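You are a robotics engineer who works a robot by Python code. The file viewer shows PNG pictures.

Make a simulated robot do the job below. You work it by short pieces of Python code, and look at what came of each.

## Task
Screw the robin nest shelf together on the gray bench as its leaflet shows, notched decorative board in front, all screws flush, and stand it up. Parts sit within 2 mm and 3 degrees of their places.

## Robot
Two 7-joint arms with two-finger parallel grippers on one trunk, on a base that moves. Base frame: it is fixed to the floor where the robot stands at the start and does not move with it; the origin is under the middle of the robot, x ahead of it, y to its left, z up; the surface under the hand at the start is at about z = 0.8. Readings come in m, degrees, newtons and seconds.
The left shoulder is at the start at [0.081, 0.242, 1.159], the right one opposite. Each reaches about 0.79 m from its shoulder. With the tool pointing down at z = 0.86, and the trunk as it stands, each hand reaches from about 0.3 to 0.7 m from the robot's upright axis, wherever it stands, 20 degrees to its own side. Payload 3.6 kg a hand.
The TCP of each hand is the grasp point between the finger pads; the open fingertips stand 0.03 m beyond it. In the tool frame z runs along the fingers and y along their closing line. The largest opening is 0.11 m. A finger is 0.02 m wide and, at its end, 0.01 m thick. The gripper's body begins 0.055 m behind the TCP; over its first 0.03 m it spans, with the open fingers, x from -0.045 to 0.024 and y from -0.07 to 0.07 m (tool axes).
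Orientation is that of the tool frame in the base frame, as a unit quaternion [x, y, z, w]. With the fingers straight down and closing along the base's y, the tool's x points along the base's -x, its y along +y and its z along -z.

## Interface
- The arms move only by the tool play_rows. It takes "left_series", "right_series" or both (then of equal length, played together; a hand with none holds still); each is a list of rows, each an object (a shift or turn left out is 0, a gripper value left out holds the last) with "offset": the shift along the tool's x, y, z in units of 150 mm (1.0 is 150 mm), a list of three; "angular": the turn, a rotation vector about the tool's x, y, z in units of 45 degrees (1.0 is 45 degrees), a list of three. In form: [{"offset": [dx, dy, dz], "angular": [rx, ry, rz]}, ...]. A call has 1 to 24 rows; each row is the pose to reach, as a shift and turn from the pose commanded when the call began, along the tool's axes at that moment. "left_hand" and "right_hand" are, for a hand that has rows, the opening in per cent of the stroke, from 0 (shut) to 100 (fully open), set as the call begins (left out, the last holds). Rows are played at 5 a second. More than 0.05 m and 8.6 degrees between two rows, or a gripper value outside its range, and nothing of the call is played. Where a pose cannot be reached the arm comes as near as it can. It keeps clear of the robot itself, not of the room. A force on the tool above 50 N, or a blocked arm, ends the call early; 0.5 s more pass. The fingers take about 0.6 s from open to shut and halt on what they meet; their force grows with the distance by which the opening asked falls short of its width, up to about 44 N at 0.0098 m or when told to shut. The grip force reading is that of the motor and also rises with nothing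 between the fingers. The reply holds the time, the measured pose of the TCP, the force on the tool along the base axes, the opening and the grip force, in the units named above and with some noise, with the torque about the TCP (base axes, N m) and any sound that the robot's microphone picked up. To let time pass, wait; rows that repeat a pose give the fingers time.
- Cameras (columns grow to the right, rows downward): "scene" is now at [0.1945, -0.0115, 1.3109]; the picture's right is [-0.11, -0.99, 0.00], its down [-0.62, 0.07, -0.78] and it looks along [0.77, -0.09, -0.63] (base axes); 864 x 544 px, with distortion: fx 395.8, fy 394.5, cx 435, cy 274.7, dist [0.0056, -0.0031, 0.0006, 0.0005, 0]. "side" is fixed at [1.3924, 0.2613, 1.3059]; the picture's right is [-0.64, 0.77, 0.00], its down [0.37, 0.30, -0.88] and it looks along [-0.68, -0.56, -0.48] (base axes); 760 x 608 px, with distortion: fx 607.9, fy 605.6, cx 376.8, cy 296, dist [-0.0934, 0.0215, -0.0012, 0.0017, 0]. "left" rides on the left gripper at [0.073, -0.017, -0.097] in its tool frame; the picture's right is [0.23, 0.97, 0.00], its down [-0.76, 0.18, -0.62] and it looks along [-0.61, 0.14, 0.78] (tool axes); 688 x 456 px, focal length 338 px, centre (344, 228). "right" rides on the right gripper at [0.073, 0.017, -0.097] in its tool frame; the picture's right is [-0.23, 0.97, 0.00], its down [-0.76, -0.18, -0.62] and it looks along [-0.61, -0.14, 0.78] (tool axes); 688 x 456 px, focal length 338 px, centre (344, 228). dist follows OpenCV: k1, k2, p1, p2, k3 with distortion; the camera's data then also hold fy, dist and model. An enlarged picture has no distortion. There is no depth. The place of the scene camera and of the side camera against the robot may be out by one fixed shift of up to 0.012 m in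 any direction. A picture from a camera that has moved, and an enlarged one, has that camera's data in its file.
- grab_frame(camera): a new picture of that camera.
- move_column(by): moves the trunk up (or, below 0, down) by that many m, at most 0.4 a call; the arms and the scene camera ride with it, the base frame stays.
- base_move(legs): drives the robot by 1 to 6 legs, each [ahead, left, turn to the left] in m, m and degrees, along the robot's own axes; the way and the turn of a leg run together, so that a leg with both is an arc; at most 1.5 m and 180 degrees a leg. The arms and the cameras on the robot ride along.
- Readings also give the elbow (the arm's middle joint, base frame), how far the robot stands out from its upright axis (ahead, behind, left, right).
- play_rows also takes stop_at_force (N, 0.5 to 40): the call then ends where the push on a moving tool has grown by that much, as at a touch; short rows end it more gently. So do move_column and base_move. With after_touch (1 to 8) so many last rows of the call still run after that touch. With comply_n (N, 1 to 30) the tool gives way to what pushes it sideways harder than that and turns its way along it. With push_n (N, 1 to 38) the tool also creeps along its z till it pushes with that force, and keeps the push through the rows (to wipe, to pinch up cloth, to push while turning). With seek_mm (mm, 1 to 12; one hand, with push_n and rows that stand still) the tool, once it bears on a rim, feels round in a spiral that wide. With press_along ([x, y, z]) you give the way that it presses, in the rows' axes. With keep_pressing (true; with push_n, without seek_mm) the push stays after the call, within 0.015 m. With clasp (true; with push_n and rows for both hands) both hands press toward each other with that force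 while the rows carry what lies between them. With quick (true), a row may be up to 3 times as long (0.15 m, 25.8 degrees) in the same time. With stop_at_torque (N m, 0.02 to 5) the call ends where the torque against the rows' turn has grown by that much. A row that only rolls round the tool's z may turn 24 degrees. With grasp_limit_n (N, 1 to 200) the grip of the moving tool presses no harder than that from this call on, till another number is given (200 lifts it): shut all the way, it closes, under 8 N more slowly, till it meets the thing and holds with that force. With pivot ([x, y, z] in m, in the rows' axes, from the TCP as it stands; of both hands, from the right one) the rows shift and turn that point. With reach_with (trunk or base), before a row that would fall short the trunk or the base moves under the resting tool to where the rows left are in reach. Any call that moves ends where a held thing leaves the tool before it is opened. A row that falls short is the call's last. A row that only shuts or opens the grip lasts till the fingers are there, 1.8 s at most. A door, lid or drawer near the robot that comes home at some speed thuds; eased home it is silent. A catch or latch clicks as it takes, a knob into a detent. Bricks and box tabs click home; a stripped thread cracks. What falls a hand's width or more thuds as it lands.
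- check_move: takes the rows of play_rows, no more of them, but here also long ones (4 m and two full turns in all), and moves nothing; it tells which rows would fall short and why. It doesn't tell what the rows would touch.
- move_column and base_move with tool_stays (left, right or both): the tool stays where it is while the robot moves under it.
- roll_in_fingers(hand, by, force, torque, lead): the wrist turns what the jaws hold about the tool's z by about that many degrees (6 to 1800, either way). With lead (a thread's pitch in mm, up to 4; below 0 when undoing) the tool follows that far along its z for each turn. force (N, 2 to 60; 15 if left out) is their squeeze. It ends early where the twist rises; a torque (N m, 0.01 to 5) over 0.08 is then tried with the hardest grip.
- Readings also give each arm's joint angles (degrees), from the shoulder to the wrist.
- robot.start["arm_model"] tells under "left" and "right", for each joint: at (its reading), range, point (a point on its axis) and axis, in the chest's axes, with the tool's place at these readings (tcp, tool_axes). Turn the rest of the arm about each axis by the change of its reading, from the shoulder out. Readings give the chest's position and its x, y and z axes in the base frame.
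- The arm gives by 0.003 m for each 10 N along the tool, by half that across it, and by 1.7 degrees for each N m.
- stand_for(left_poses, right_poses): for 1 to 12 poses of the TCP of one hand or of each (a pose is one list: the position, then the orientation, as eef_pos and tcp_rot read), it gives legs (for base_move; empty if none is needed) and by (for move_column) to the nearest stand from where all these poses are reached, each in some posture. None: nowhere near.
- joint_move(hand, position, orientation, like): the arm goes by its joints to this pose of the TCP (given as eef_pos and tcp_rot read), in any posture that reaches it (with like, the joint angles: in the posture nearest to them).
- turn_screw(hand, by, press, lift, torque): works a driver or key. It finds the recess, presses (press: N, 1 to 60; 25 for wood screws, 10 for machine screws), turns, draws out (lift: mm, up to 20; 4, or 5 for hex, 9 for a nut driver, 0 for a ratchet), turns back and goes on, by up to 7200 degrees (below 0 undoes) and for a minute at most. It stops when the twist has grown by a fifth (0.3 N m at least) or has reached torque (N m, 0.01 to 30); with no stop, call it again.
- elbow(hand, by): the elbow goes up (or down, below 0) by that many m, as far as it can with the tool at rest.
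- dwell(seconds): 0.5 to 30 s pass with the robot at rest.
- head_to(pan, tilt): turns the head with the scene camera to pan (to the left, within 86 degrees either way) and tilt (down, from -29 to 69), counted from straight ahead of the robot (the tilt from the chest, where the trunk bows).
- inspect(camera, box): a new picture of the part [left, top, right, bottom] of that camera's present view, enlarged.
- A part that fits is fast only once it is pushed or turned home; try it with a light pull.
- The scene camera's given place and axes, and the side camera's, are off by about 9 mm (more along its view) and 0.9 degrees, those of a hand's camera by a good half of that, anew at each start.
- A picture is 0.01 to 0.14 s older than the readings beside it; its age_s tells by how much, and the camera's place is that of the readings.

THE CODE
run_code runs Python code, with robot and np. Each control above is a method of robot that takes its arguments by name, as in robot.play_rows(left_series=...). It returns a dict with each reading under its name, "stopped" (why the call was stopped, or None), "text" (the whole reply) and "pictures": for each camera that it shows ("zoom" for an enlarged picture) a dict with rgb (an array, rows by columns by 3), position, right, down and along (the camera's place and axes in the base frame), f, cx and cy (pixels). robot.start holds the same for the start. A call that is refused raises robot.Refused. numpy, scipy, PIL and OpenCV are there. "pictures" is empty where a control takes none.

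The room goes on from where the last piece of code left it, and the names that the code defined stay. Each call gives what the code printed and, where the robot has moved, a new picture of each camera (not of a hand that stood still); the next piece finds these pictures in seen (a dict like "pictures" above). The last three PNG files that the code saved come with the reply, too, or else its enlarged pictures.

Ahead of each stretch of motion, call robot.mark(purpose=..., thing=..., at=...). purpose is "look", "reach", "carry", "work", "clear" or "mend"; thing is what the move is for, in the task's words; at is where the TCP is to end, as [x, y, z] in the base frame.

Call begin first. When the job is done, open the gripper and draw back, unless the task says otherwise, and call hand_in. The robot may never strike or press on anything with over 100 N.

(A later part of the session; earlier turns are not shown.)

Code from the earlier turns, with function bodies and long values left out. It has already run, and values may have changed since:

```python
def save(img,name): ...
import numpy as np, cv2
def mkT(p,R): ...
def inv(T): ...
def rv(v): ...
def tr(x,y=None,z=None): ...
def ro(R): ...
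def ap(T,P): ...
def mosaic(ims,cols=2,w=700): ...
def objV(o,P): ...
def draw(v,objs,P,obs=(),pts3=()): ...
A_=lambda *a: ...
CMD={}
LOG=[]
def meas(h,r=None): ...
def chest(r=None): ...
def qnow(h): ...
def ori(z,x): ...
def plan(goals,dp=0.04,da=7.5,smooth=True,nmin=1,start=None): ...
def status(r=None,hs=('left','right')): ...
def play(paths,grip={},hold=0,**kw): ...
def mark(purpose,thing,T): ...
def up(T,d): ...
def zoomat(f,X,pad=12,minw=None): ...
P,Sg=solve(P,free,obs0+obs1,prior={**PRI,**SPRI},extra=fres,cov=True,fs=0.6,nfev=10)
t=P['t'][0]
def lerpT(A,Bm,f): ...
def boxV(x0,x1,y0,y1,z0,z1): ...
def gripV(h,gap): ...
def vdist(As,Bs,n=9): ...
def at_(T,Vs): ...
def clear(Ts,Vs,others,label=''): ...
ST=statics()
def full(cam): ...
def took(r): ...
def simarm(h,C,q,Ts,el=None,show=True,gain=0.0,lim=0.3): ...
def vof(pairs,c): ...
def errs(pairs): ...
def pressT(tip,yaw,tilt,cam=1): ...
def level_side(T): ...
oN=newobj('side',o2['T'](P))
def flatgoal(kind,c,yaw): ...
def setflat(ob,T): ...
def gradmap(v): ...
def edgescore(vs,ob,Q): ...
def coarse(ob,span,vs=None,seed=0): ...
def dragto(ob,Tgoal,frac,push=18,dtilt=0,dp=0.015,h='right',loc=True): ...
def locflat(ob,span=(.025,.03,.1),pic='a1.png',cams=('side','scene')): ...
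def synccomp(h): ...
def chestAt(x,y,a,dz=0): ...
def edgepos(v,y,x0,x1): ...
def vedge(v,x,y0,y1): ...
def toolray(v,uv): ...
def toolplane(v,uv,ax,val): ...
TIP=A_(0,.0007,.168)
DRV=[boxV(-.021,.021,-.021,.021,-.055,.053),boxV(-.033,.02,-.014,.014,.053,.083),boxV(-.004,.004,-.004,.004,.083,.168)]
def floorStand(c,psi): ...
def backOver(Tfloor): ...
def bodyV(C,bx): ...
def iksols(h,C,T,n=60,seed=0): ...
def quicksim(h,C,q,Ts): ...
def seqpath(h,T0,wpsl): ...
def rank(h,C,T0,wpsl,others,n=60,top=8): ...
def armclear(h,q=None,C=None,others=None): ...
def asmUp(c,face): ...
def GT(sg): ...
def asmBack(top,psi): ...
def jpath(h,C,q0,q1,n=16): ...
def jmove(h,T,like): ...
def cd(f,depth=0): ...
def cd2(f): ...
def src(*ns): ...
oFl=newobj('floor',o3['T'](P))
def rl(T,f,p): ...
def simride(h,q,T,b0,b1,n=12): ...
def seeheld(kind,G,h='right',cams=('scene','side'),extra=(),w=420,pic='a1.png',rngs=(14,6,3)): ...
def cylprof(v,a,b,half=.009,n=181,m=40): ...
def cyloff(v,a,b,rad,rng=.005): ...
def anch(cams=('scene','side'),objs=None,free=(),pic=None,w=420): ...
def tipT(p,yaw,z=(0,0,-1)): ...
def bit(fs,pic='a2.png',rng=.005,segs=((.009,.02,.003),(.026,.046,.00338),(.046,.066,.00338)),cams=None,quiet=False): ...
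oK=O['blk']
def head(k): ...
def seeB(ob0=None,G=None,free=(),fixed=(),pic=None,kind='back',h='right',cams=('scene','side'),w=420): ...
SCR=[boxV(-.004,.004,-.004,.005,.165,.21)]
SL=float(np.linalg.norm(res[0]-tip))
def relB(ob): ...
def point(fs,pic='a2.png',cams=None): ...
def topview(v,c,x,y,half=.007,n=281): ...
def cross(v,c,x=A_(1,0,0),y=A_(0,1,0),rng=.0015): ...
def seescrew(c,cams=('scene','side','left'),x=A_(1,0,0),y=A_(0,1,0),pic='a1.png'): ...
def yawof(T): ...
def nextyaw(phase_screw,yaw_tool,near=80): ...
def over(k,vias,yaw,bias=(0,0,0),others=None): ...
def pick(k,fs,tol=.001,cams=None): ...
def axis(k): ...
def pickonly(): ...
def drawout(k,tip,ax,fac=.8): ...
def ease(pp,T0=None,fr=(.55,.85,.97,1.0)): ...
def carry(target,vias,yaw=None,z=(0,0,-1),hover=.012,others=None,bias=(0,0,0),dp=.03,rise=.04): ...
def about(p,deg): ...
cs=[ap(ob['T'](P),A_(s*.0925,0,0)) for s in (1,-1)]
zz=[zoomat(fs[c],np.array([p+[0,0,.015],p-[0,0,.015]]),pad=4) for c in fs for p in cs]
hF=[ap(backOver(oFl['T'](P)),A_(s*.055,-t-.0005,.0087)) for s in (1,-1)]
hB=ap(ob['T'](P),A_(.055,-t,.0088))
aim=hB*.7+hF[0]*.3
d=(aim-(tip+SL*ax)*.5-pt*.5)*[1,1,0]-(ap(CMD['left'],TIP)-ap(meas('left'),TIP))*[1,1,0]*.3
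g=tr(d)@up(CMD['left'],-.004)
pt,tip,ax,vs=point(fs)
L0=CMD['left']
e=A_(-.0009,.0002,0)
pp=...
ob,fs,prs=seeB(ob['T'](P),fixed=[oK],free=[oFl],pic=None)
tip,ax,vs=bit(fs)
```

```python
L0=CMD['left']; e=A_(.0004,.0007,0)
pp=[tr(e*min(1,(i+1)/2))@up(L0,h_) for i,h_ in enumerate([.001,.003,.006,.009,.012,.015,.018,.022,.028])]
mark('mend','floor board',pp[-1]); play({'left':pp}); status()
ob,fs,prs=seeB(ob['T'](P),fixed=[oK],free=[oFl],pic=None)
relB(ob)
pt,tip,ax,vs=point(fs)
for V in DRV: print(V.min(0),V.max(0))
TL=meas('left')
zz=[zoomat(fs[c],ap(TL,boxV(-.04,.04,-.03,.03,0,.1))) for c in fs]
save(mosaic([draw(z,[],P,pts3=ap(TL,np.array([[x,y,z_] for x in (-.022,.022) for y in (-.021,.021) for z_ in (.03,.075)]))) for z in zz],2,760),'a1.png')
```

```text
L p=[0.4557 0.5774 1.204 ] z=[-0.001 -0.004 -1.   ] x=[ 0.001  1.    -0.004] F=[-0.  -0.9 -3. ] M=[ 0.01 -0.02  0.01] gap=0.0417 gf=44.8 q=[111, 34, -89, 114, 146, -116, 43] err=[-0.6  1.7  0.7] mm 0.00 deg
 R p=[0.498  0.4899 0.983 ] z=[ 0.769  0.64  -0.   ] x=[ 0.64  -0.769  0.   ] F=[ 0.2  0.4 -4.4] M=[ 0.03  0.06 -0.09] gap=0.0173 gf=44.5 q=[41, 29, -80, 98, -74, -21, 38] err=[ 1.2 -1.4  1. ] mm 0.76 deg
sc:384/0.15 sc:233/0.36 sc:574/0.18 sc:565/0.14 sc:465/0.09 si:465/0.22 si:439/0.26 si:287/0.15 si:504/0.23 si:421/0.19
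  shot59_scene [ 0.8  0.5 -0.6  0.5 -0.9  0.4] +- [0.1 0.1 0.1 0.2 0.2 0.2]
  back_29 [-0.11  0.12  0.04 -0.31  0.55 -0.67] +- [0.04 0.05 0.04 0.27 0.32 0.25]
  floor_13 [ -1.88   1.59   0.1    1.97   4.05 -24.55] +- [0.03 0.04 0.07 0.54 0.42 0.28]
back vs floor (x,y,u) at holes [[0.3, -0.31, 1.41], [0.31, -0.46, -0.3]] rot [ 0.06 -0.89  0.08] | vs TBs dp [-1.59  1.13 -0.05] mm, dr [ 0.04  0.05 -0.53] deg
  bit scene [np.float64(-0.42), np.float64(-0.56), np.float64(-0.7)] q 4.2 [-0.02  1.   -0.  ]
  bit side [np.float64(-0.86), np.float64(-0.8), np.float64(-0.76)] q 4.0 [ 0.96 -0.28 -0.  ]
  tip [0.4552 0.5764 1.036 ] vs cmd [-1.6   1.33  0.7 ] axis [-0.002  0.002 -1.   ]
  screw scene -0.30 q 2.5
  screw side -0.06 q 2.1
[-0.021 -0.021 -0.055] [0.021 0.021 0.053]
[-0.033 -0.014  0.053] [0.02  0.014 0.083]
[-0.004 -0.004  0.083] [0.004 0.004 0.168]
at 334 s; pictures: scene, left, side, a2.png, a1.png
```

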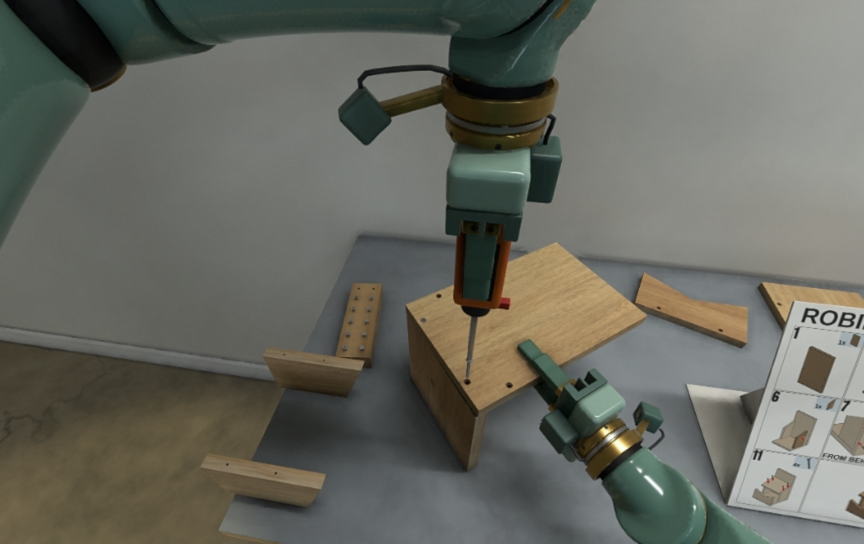

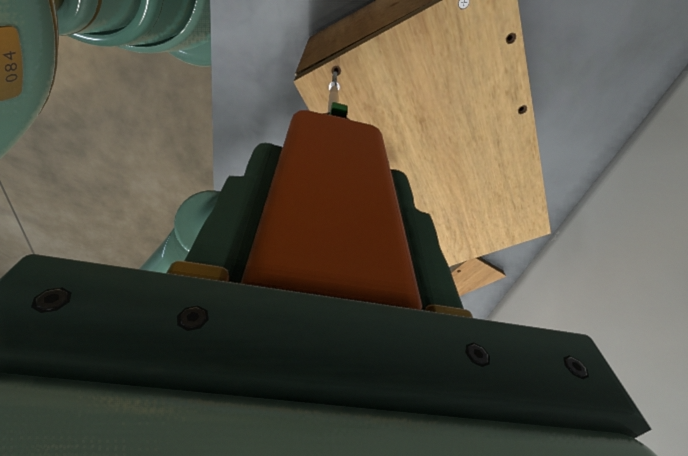

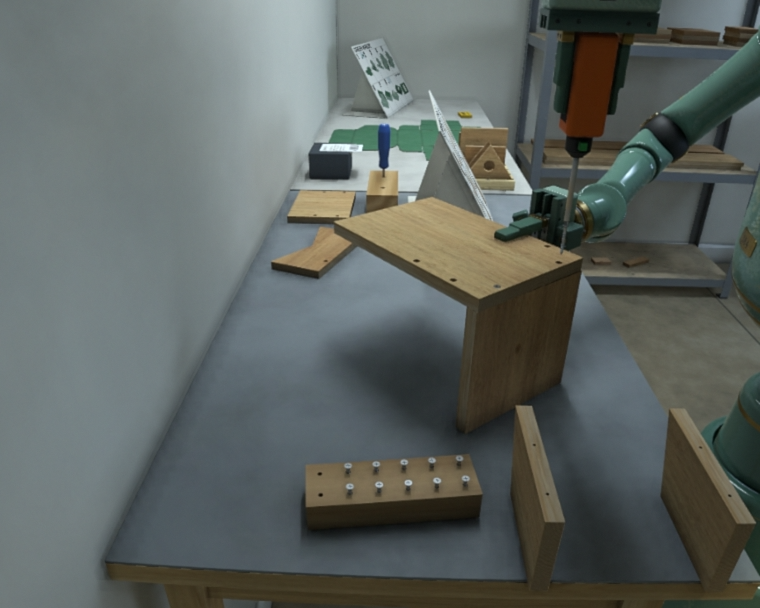

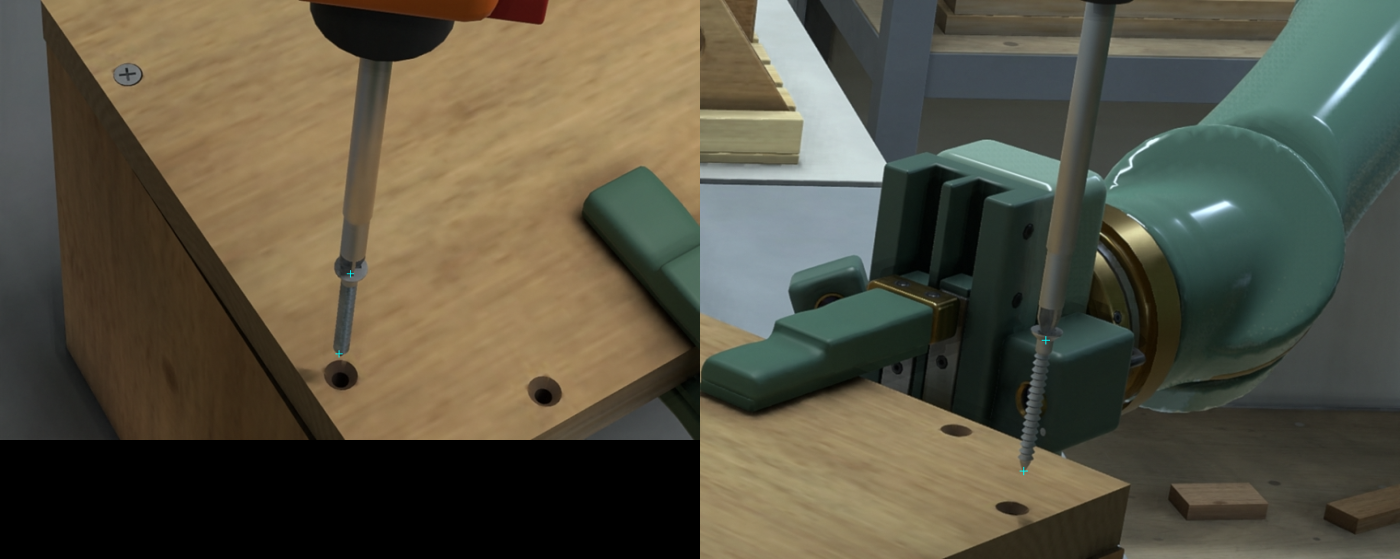

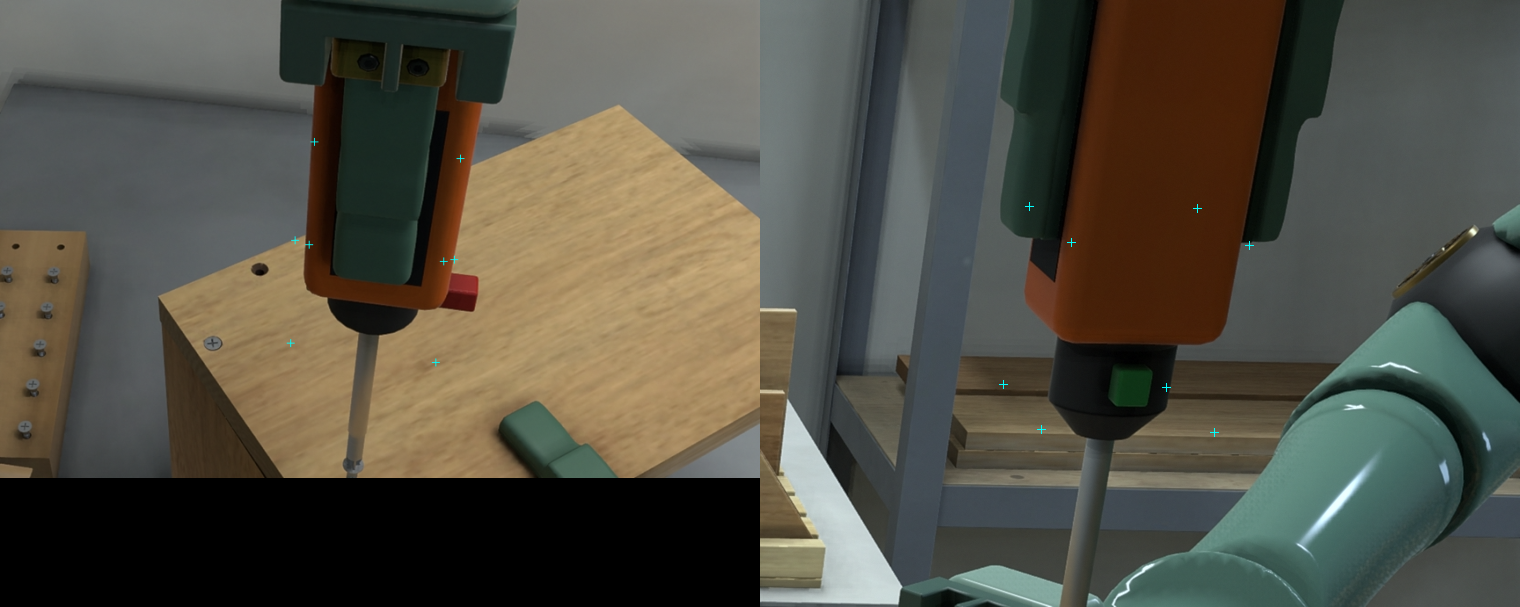

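```python
Tf=backOver(oFl['T'](P)); Rf=Tf[:3,:3]; U=Rf[:,2].copy()
zt=Rf@A_(np.sin(np.radians(20)),np.cos(np.radians(20)),.025); zt/=np.linalg.norm(zt)
def shaft(u,back=0):
    c=ap(Tf,A_(.0923,.02,u)); R=ori(zt,-Rf[:,0]); return mkT(c+(.035-back)*zt-R@TIP,R)
pre=shaft(-.010)
L0=CMD['left']
w1=shaft(-.016,.105)
pp=plan({'left':[w1,shaft(-.014,.05),pre]},dp=.022,da=6)['left']; pp=ease(pp,fr=(.6,.9,1))
ot=dict(ST);ot['back']=[objV(ob,P)];ot['floor']=[objV(oFl,P)];ot['near']=[objV(oN,P)];ot['R']=at_(meas('right'),gripV('right',.018))
clear(pp,SCR,ot,'screw');clear(pp,DRV,ot,'drv');clear(pp,gripV('left',.042),ot,'hand')
q,o_=simarm('left',chest(),qnow('left'),pp)
for T in pp: print(ap(inv(Tf),ap(T,TIP+[0,0,SL])).round(3),round(1e3*vdist(at_(T,SCR),ot['back']+ot['floor'])))
```

```text
clear screw 16 {'bench': '80@15', 'wall': '474@1', 'leaflet': '349@15', 'blk': '244@2', 'dblk': '626@15', 'back': '1@3', 'floor': '7@13', 'near': '147@9', 'R': '77@12'}
clear drv 16 {'bench': '119@15', 'wall': '423@8', 'leaflet': '362@15', 'blk': '249@15', 'dblk': '633@15', 'back': '3@15', 'floor': '6@15', 'near': '149@11', 'R': '64@15'}
clear hand 16 {'bench': '246@15', 'wall': '335@8', 'leaflet': '371@15', 'blk': '276@15', 'dblk': '647@15', 'back': '56@15', 'floor': '74@15', 'near': '174@15', 'R': '86@15'}
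L err 0.000 end [78, 46, -75, 116, 130, -104, -26] min [78, 38, -86, 112, 130, -116, -26] max [109, 49, -73, 116, 150, -104, 35] elbow [0.43 0.92 1.22] wrist [0.5  0.64 1.26]
[ 0.051 -0.028  0.007] 3
[ 0.049 -0.027  0.003] 3
[ 0.049 -0.027 -0.   ] 2
[ 0.051 -0.025 -0.003] 1
[ 0.055 -0.024 -0.006] 1
[ 0.06  -0.022 -0.008] 4
[ 0.066 -0.019 -0.011] 7
[ 0.072 -0.017 -0.013] 10
[ 0.079 -0.013 -0.016] 13
[ 0.086  0.004 -0.016] 12
[ 0.094  0.025 -0.015] 10
[ 0.101  0.045 -0.013] 9
[ 0.109  0.066 -0.011] 7
[ 0.113  0.078 -0.009] 7
[ 0.116  0.084 -0.008] 8
[ 0.116  0.086 -0.008] 9
at 334 s; pictures: none, as the robot has not moved
```

```python
v0=tr(-.016*U+A_(0,0,.002))@lerpT(L0,w1,.25)
v0=tr(ap(Tf,A_(.06,-.029,-.014))-ap(v0,TIP+[0,0,SL]))@v0
pp=plan({'left':[v0,w1,shaft(-.014,.05),pre]},dp=.024,da=6.5)['left']; pp=ease(pp,fr=(.6,.9,1))
clear(pp,SCR,ot,'screw')
mark('mend','floor board',pre); play({'left':pp}); status()
ob,fs,prs=seeB(ob['T'](P),fixed=[oK],free=[oFl],pic=None)
relB(ob)
tip,ax,vs=bit(fs,rng=.004); print(ap(inv(backOver(oFl['T'](P))),np.array([tip,tip-.035*ax]))*1e3)
```

```text
clear screw 15 {'bench': '80@14', 'wall': '485@0', 'leaflet': '349@14', 'blk': '249@0', 'dblk': '626@14', 'back': '4@0', 'floor': '7@12', 'near': '148@9', 'R': '77@11'}
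 L p=[0.4467 0.6004 1.0779] z=[-0.255 -0.227 -0.94 ] x=[ 0.74   0.58  -0.341] F=[-1.1 -0.1 -2.9] M=[ 0.04  0.03 -0.01] gap=0.0417 gf=43.7 q=[72, 45, -68, 116, 131, -111, -22] err=[-1.3  0.4  1. ] mm 0.29 deg
 R p=[0.4982 0.4896 0.9832] z=[ 0.769  0.64  -0.002] x=[ 0.64  -0.769 -0.002] F=[-1.3 -1.5 -2.3] M=[0.03 0.13 0.  ] gap=0.0173 gf=43.3 q=[41, 29, -80, 98, -74, -21, 38] err=[ 1.4 -1.6  1.2] mm 0.85 deg
sc:377/0.14 sc:236/0.39 sc:384/0.19 sc:430/0.14 sc:341/0.07 si:463/0.24 si:434/0.28 si:286/0.15 si:490/0.32 si:415/0.22
  shot71_scene [ 0.7  0.6 -0.6  0.5 -0.8  0.3] +- [0.1 0.1 0.1 0.2 0.2 0.2]
  back_30 [ 0.09 -0.12  0.01 -0.52  1.18  1.54] +- [0.04 0.06 0.04 0.31 0.37 0.27]
  floor_13 [ -2.     1.33   0.25   2.18   5.64 -22.89] +- [0.03 0.04 0.08 0.59 0.41 0.3 ]
back vs floor (x,y,u) at holes [[0.36, -0.21, 1.33], [0.38, -0.35, -0.37]] rot [ 0.11 -0.88  0.07] | vs TBs dp [-1.67  0.86  0.01] mm, dr [ 0.01  0.12 -0.45] deg
  bit scene [np.float64(1.14), np.float64(1.04), np.float64(1.0)] q 2.5 [-0.3   0.94 -0.15]
  bit side [np.float64(0.64), np.float64(0.58), np.float64(0.48)] q 4.5 [ 0.95 -0.23 -0.2 ]
  tip [0.4053 0.5631 0.9194] vs cmd [-0.56  2.58  0.22] axis [-0.252 -0.224 -0.942]
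[[102.8438  52.9545 -11.8322]
 [ 91.1652  19.9679 -12.557 ]]
at 338 s; pictures: scene, left, side, a2.png
```

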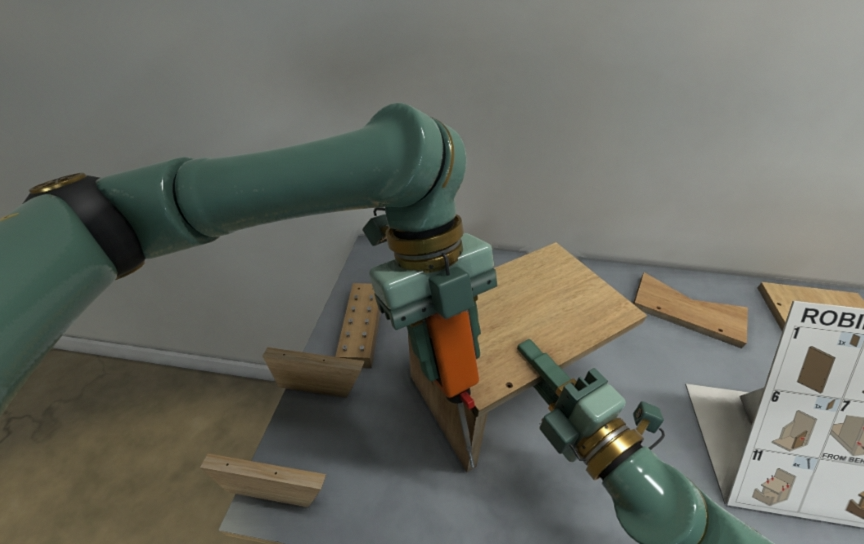

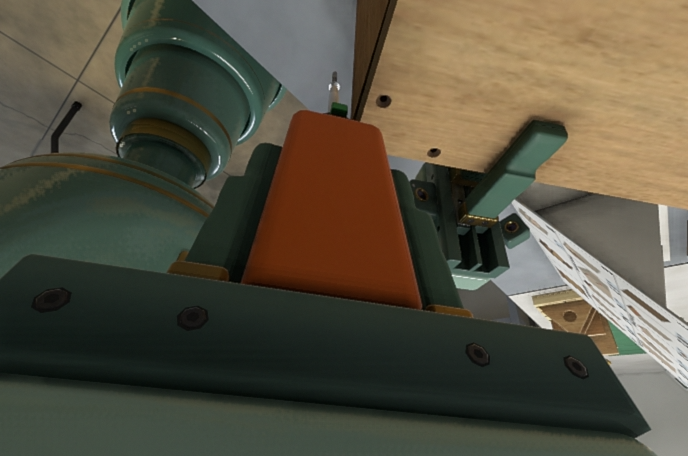

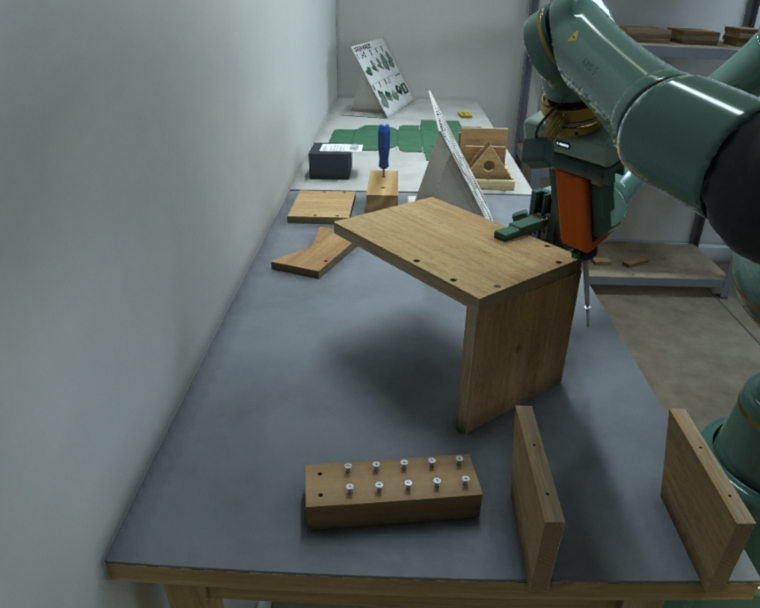

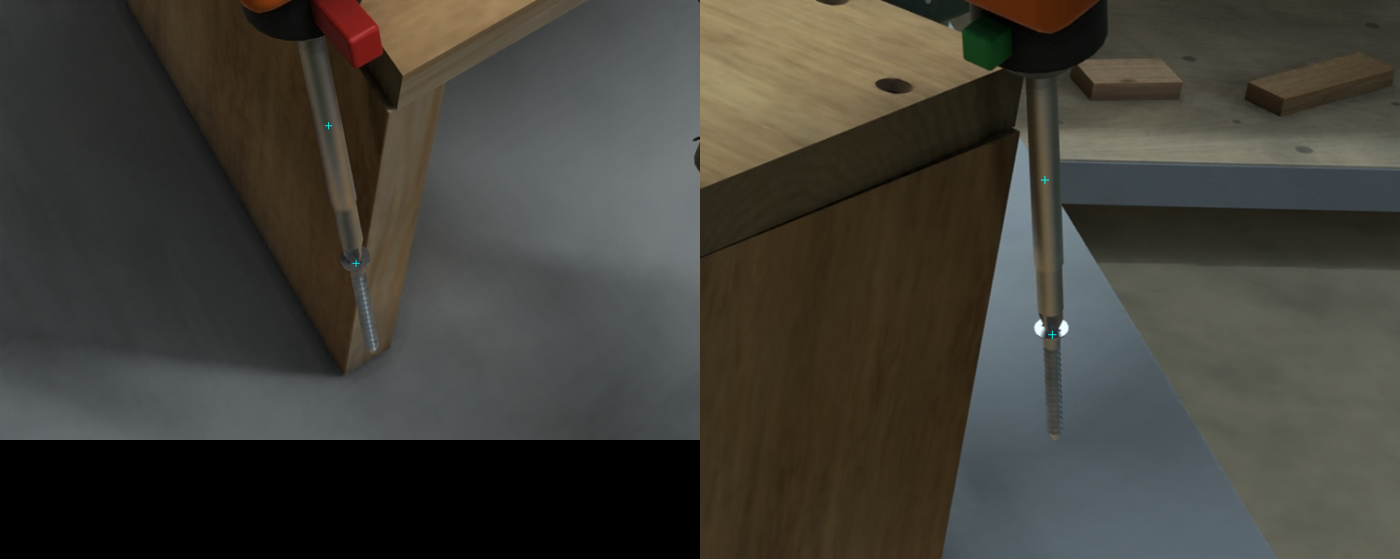

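```python
L0=CMD['left']; Xn=Rf[:,0].copy()
pp=[tr(U*s+Xn*.001)@L0 for s in (.004,.007,.009,.010,.011,.012,.013,.014,.015)]
mark('mend','floor board',pp[-1]); r=play({'left':pp},stop_at_force=9); status()
def lookL():
    global ob,fs,prs,tip,ax,vs
    ob,fs,prs=seeB(ob['T'](P),fixed=[oK],free=[oFl],pic=None)
    relB(ob)
    tip,ax,vs=bit(fs,rng=.004,quiet=True); print(ap(inv(backOver(oFl['T'](P))),np.array([tip,tip-.035*ax]))*1e3)
lookL()
```

```text
L p=[0.4548 0.5898 1.076 ] z=[-0.268 -0.209 -0.941] x=[ 0.741  0.58  -0.34 ] F=[-3.6  5.2 -2.6] M=[ 0.47  0.47 -0.28] gap=0.0417 gf=44.2 q=[73, 42, -69, 113, 132, -112, -22] err=[-1.8  2.1 -0.9] mm 1.56 deg
 R p=[0.4987 0.4897 0.983 ] z=[ 0.767  0.642 -0.001] x=[ 0.642 -0.767 -0.001] F=[ 4.3 -4.3 -4.7] M=[0.1  0.21 0.17] gap=0.0173 gf=43.7 q=[41, 29, -80, 98, -76, -21, 39] err=[ 1.9 -1.5  1. ] mm 0.78 deg
sc:381/0.17 sc:235/0.37 sc:411/0.15 sc:444/0.12 sc:343/0.08 si:434/0.30 si:403/0.31 si:285/0.15 si:481/0.31 si:414/0.21
  shot72_scene [ 0.8  0.5 -0.5  0.4 -0.8  0.4] +- [0.1 0.1 0.1 0.2 0.2 0.2]
  back_31 [ 0.7  -0.69  0.32 -1.87 -1.35  4.9 ] +- [0.04 0.06 0.04 0.31 0.37 0.26]
  floor_13 [ -1.64   0.15   0.28  -0.31   3.73 -18.15] +- [0.03 0.04 0.08 0.59 0.43 0.3 ]
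back vs floor (x,y,u) at holes [[0.46, -0.19, 1.46], [0.47, -0.33, -0.25]] rot [ 0.06 -0.89  0.07] | vs TBs dp [-1.5  -0.29  0.  ] mm, dr [-0.09  0.04 -0.17] deg
  tip [0.41   0.5547 0.9179] vs cmd [-4.36  6.5  -1.24] axis [-0.264 -0.204 -0.943]
[[103.8747  54.4236  -3.8004]
 [ 92.2787  21.4007  -3.5449]]
at 341 s; pictures: scene, left, side, a2.png
```

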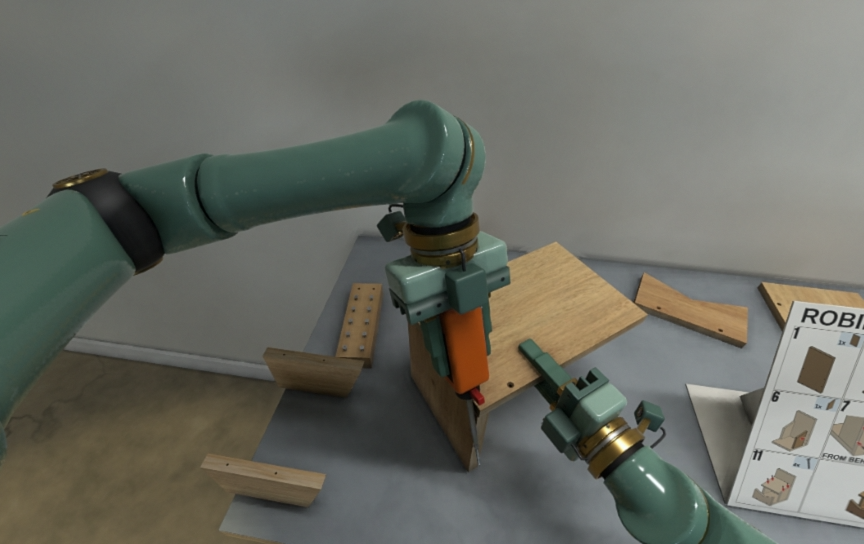

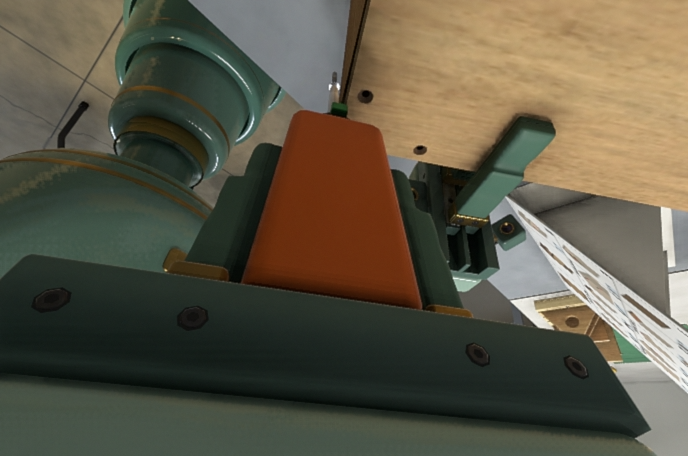

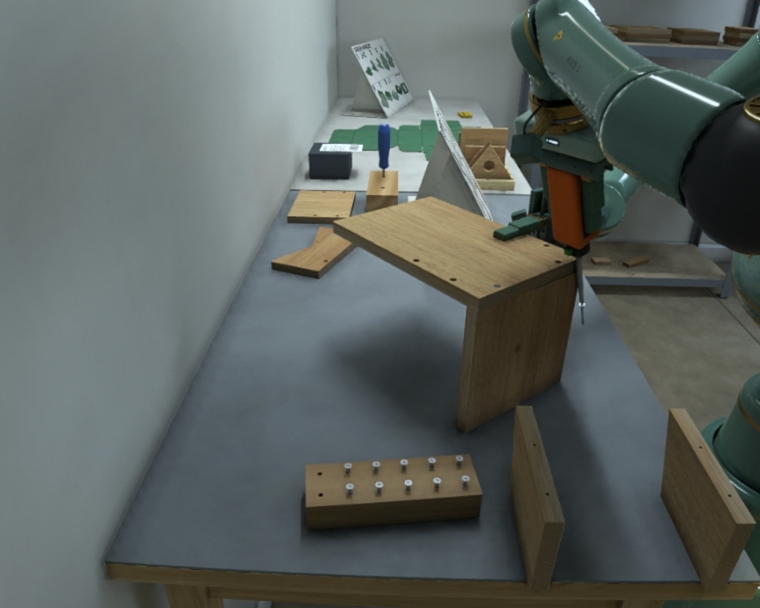

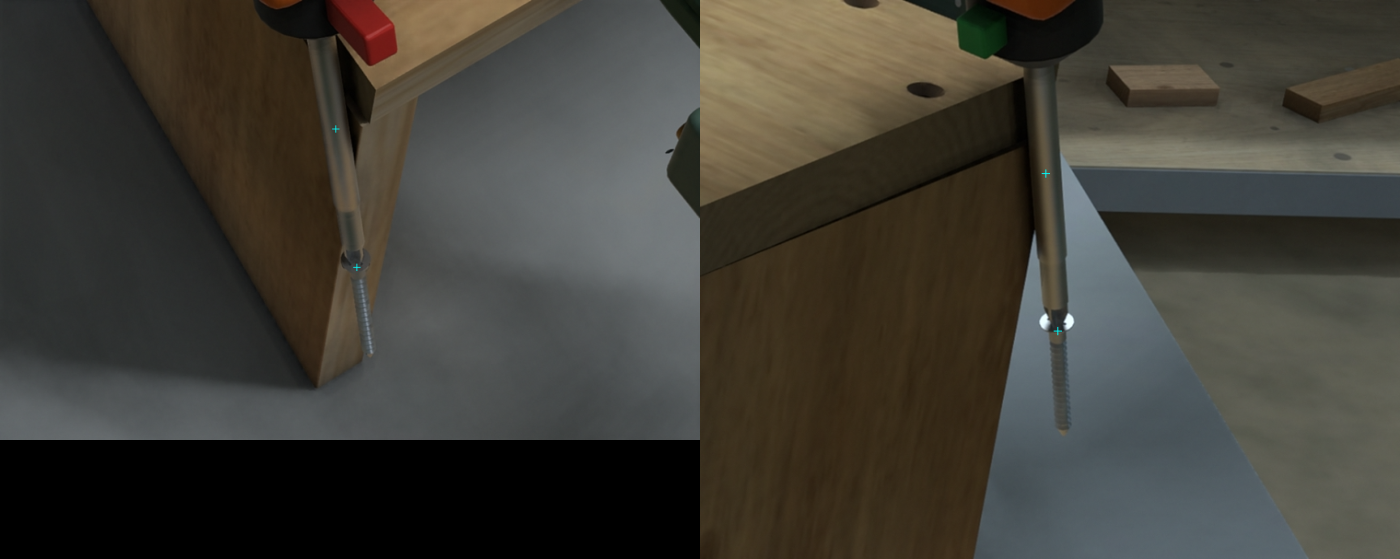

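```python
r=took(robot.dwell(seconds=6)); status(); lookL()
```

```text
> left_mean force: [1.46, 5.6, -2.66]
  > right_mean force: [-1.4, -5.1, -3.83]
 L p=[0.4531 0.5902 1.0751] z=[-0.269 -0.21  -0.94 ] x=[ 0.74   0.579 -0.342] F=[-2.9  4.  -2.9] M=[ 0.44  0.31 -0.21] gap=0.0417 gf=43.5 q=[73, 42, -69, 113, 132, -112, -22] err=[-3.5  2.5 -1.8] mm 1.54 deg
 R p=[0.499  0.4898 0.983 ] z=[ 0.768  0.64  -0.003] x=[ 0.64  -0.768  0.001] F=[ 2.6 -4.  -3.2] M=[0.17 0.12 0.14] gap=0.0173 gf=43.8 q=[41, 29, -80, 98, -75, -21, 39] err=[ 2.2 -1.5  1. ] mm 0.67 deg
sc:381/0.15 sc:236/0.35 sc:408/0.16 sc:435/0.12 sc:349/0.08 si:431/0.28 si:397/0.31 si:283/0.15 si:482/0.30 si:413/0.19
  shot73_scene [ 0.7  0.6 -0.6  0.5 -0.8  0.5] +- [0.1 0.1 0.1 0.2 0.2 0.2]
  back_32 [ 0.45 -0.41 -0.1   0.42  1.58 -1.  ] +- [0.04 0.06 0.04 0.31 0.37 0.26]
  floor_13 [ -1.17  -0.2    0.35  -0.02   5.28 -17.73] +- [0.03 0.04 0.08 0.59 0.43 0.3 ]
back vs floor (x,y,u) at holes [[0.47, -0.2, 1.31], [0.49, -0.34, -0.25]] rot [ 0.06 -0.81  0.07] | vs TBs dp [-0.95 -0.61  0.09] mm, dr [-0.07  0.13 -0.22] deg
  tip [0.4104 0.554  0.9167] vs cmd [-4.02  5.84 -2.48] axis [-0.265 -0.206 -0.942]
[[104.1871  55.8558  -3.7204]
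 [ 92.5838  22.8348  -3.5369]]
at 347 s; pictures: scene, side, a2.png
```

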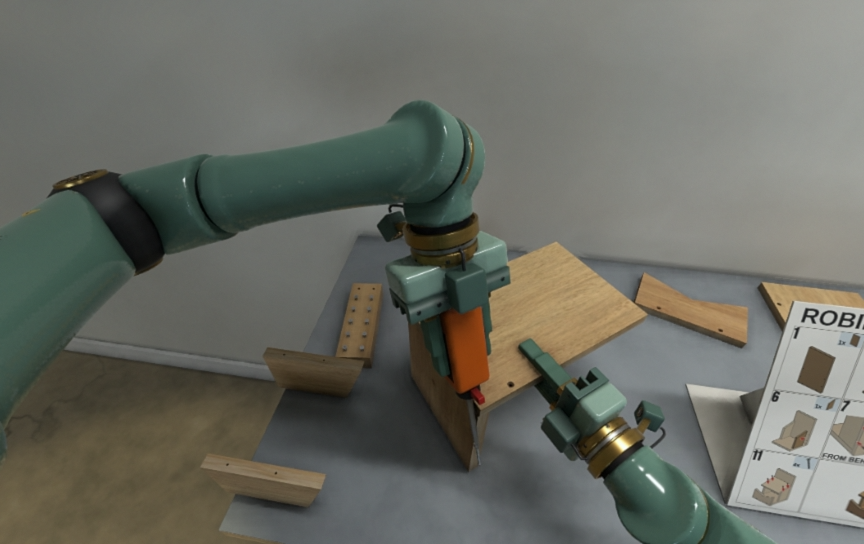

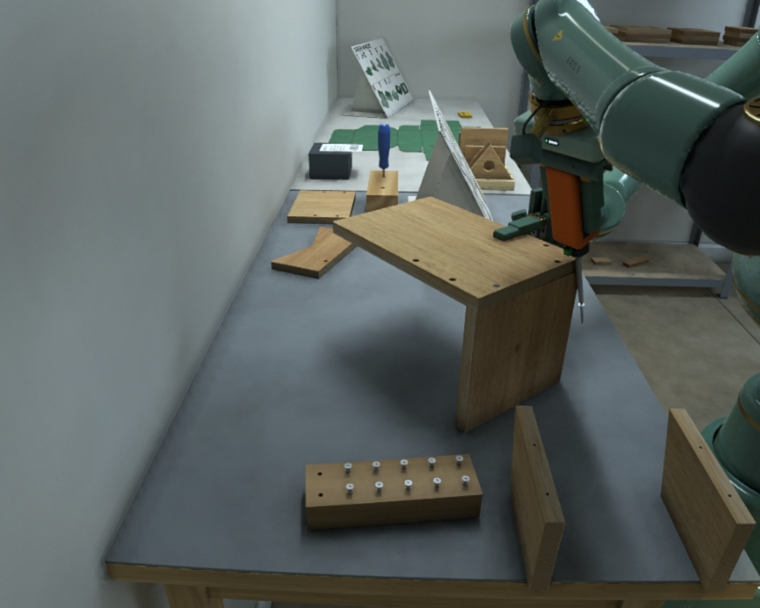

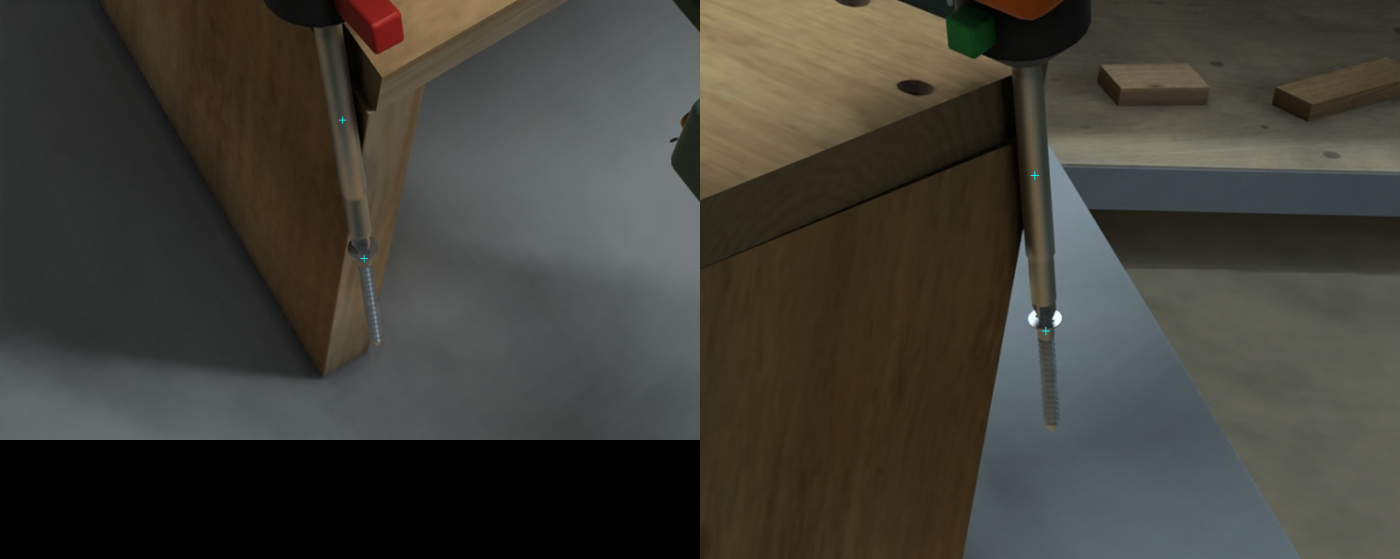

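```python
L0=CMD['left']; c=ap(backOver(oFl['T'](P)),A_(.088,.01,-.0034))
axr=np.cross(zt,U); axr/=np.linalg.norm(axr)
def rotab(c,axv,deg): return tr(c)@ro(rv(np.radians(deg)*np.array(axv)))@tr(-np.array(c))
g=tr(U*.0058)@rotab(c,axr,1.8)@L0
print(g[:3,2]@U,L0[:3,2]@U)
r=play({'left':[lerpT(L0,g,f) for f in np.linspace(1/6,1,6)]}); status()
r=took(robot.dwell(seconds=6)); status(); lookL()
```

```text
0.05638080683724403 0.024992191160203018
 L p=[0.4555 0.5892 1.0753] z=[-0.258 -0.224 -0.94 ] x=[ 0.742  0.577 -0.341] F=[-6.7  6.5 -3.5] M=[ 0.9   0.71 -0.41] gap=0.0417 gf=44.0 q=[72, 42, -68, 114, 130, -111, -23] err=[-2.3  3.1 -1.6] mm 2.32 deg
 R p=[0.4994 0.4887 0.9826] z=[ 0.766  0.643 -0.001] x=[ 0.643 -0.766  0.006] F=[ 5.4 -5.8 -3.3] M=[-0.04  0.07  0.28] gap=0.0173 gf=44.5 q=[41, 29, -80, 98, -76, -21, 39] err=[ 2.6 -2.6  0.6] mm 0.38 deg
  > left_mean force: [2.2, 8.07, -3.0]
  > right_mean force: [-1.9, -7.72, -3.45]
 L p=[0.4559 0.5892 1.0751] z=[-0.253 -0.227 -0.941] x=[ 0.743  0.577 -0.339] F=[-5.2  6.8 -3.3] M=[ 0.83  0.61 -0.39] gap=0.0417 gf=44.3 q=[72, 42, -68, 114, 130, -111, -23] err=[-2.   3.  -1.8] mm 2.02 deg
 R p=[0.4993 0.4889 0.9827] z=[ 0.766  0.643 -0.003] x=[ 0.643 -0.766  0.008] F=[ 5.2 -5.5 -2.8] M=[-0.07 -0.05  0.21] gap=0.0173 gf=44.0 q=[41, 29, -80, 98, -76, -21, 39] err=[ 2.5 -2.4  0.7] mm 0.27 deg
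sc:380/0.15 sc:237/0.37 sc:408/0.15 sc:431/0.11 sc:351/0.09 si:439/0.30 si:406/0.31 si:288/0.15 si:483/0.30 si:409/0.19
  shot74_scene [ 0.8  0.5 -0.6  0.4 -0.9  0.4] +- [0.1 0.1 0.1 0.2 0.2 0.2]
  back_33 [ 1.06 -0.89  1.12 -5.83 -7.56  4.77] +- [0.04 0.06 0.04 0.31 0.37 0.27]
  floor_13 [ 0.32 -2.23  0.16 -5.69 -2.95 -9.73] +- [0.03 0.04 0.09 0.58 0.43 0.3 ]
back vs floor (x,y,u) at holes [[0.47, -0.3, 0.9], [0.48, -0.38, -0.3]] rot [ 0.04 -0.63  0.04] | vs TBs dp [-0.34 -1.98 -0.12] mm, dr [-0.4  -0.3   0.05] deg
  tip [0.4134 0.5522 0.9168] vs cmd [-5.61  9.62 -2.54] axis [-0.251 -0.22  -0.943]
[[102.7144  55.1093  -3.434 ]
 [ 91.0783  22.0994  -3.5353]]
at 354 s; pictures: scene, side, a2.png
```

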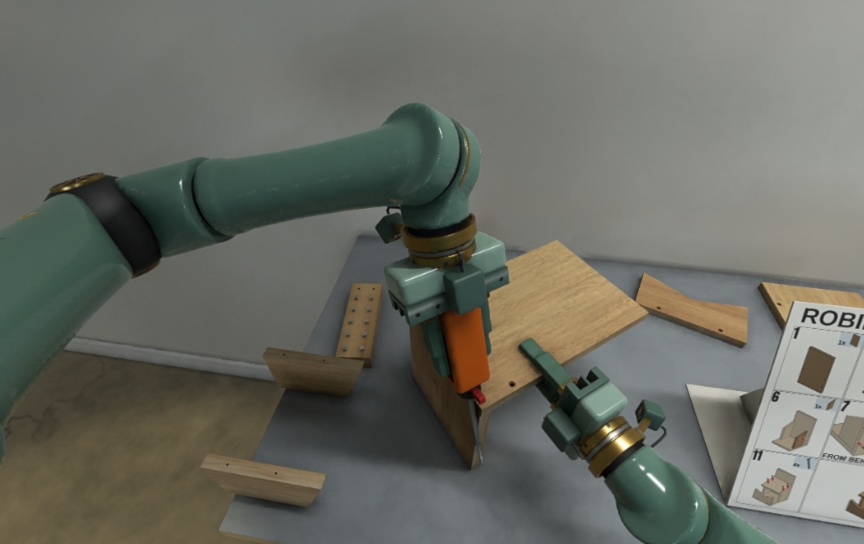

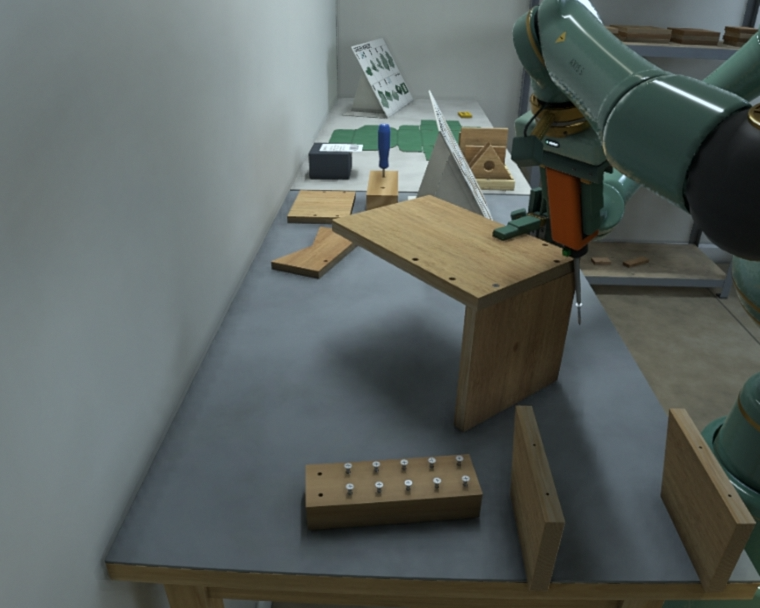

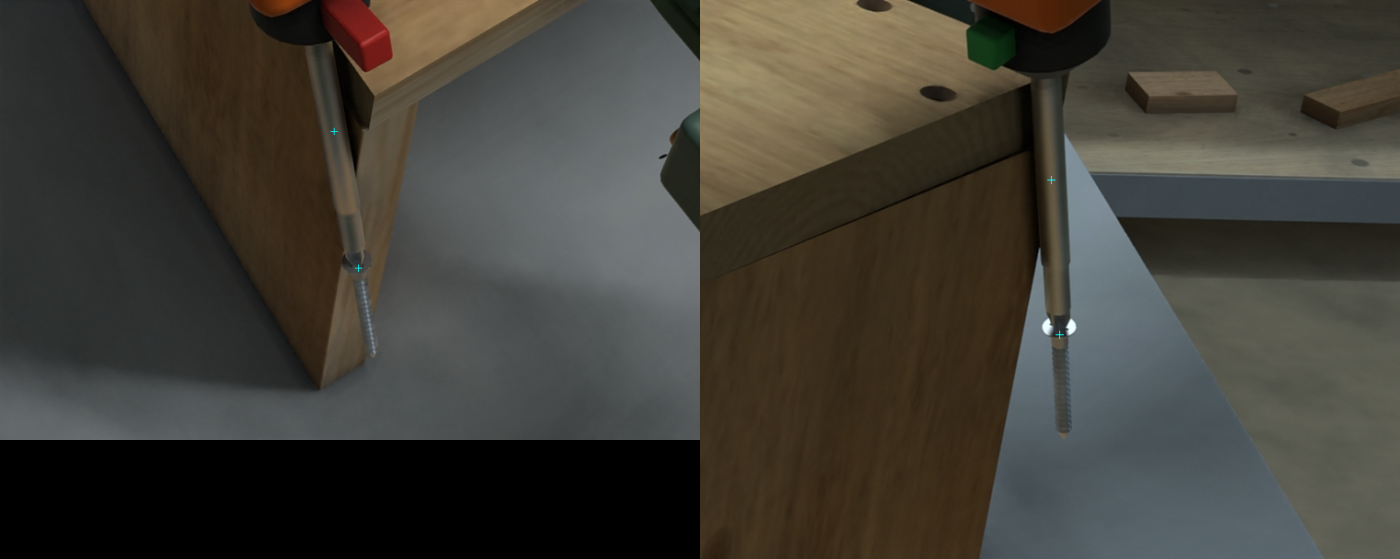

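```python
L0=CMD['left']
g=tr(U*.002)@rotab(c,axr,.7)@L0
r=play({'left':[lerpT(L0,g,f) for f in (.33,.66,1)]})
r=took(robot.dwell(seconds=16)); status(); lookL()
```

```text
> left_mean force: [2.08, 7.04, -4.18]
  > right_mean force: [-1.81, -7.37, -2.43]
 L p=[0.456  0.5888 1.075 ] z=[-0.244 -0.24  -0.939] x=[ 0.739  0.581 -0.341] F=[-3.5  4.7 -4. ] M=[ 0.72  0.47 -0.32] gap=0.0417 gf=44.0 q=[72, 43, -68, 114, 129, -110, -23] err=[-2.3  3.  -1.9] mm 1.80 deg
 R p=[0.4987 0.4888 0.9838] z=[ 0.769  0.64  -0.001] x=[ 0.64  -0.769  0.006] F=[ 4.1 -4.8 -2.6] M=[-0.07  0.03  0.18] gap=0.0173 gf=43.7 q=[41, 29, -80, 98, -75, -21, 38] err=[ 2.  -2.4  1.8] mm 0.42 deg
sc:380/0.18 sc:236/0.40 sc:404/0.16 sc:435/0.12 sc:348/0.09 si:452/0.27 si:412/0.31 si:286/0.15 si:447/0.22 si:394/0.15
  shot75_scene [ 0.8  0.2 -0.5  0.1 -0.9  0.2] +- [0.1 0.1 0.1 0.2 0.2 0.2]
  back_34 [ 0.7  -0.67 -0.08  0.63  0.97  5.09] +- [0.04 0.06 0.04 0.31 0.37 0.27]
  floor_13 [ 0.69 -3.69  0.2  -5.09 -2.09  5.98] +- [0.03 0.04 0.12 0.62 0.46 0.3 ]
back vs floor (x,y,u) at holes [[0.42, -0.34, -0.18], [0.42, -0.41, -0.22]] rot [ 0.03 -0.02  0.04] | vs TBs dp [-0.2  -3.12 -0.03] mm, dr [-0.37 -0.25  0.34] deg
  tip [0.4159 0.5498 0.9166] vs cmd [-4.74  9.21 -2.97] axis [-0.236 -0.231 -0.944]
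[[101.4892  55.4697  -3.0014]
 [ 89.9844  22.417   -3.5862]]
at 371 s; pictures: scene, side, a2.png
```

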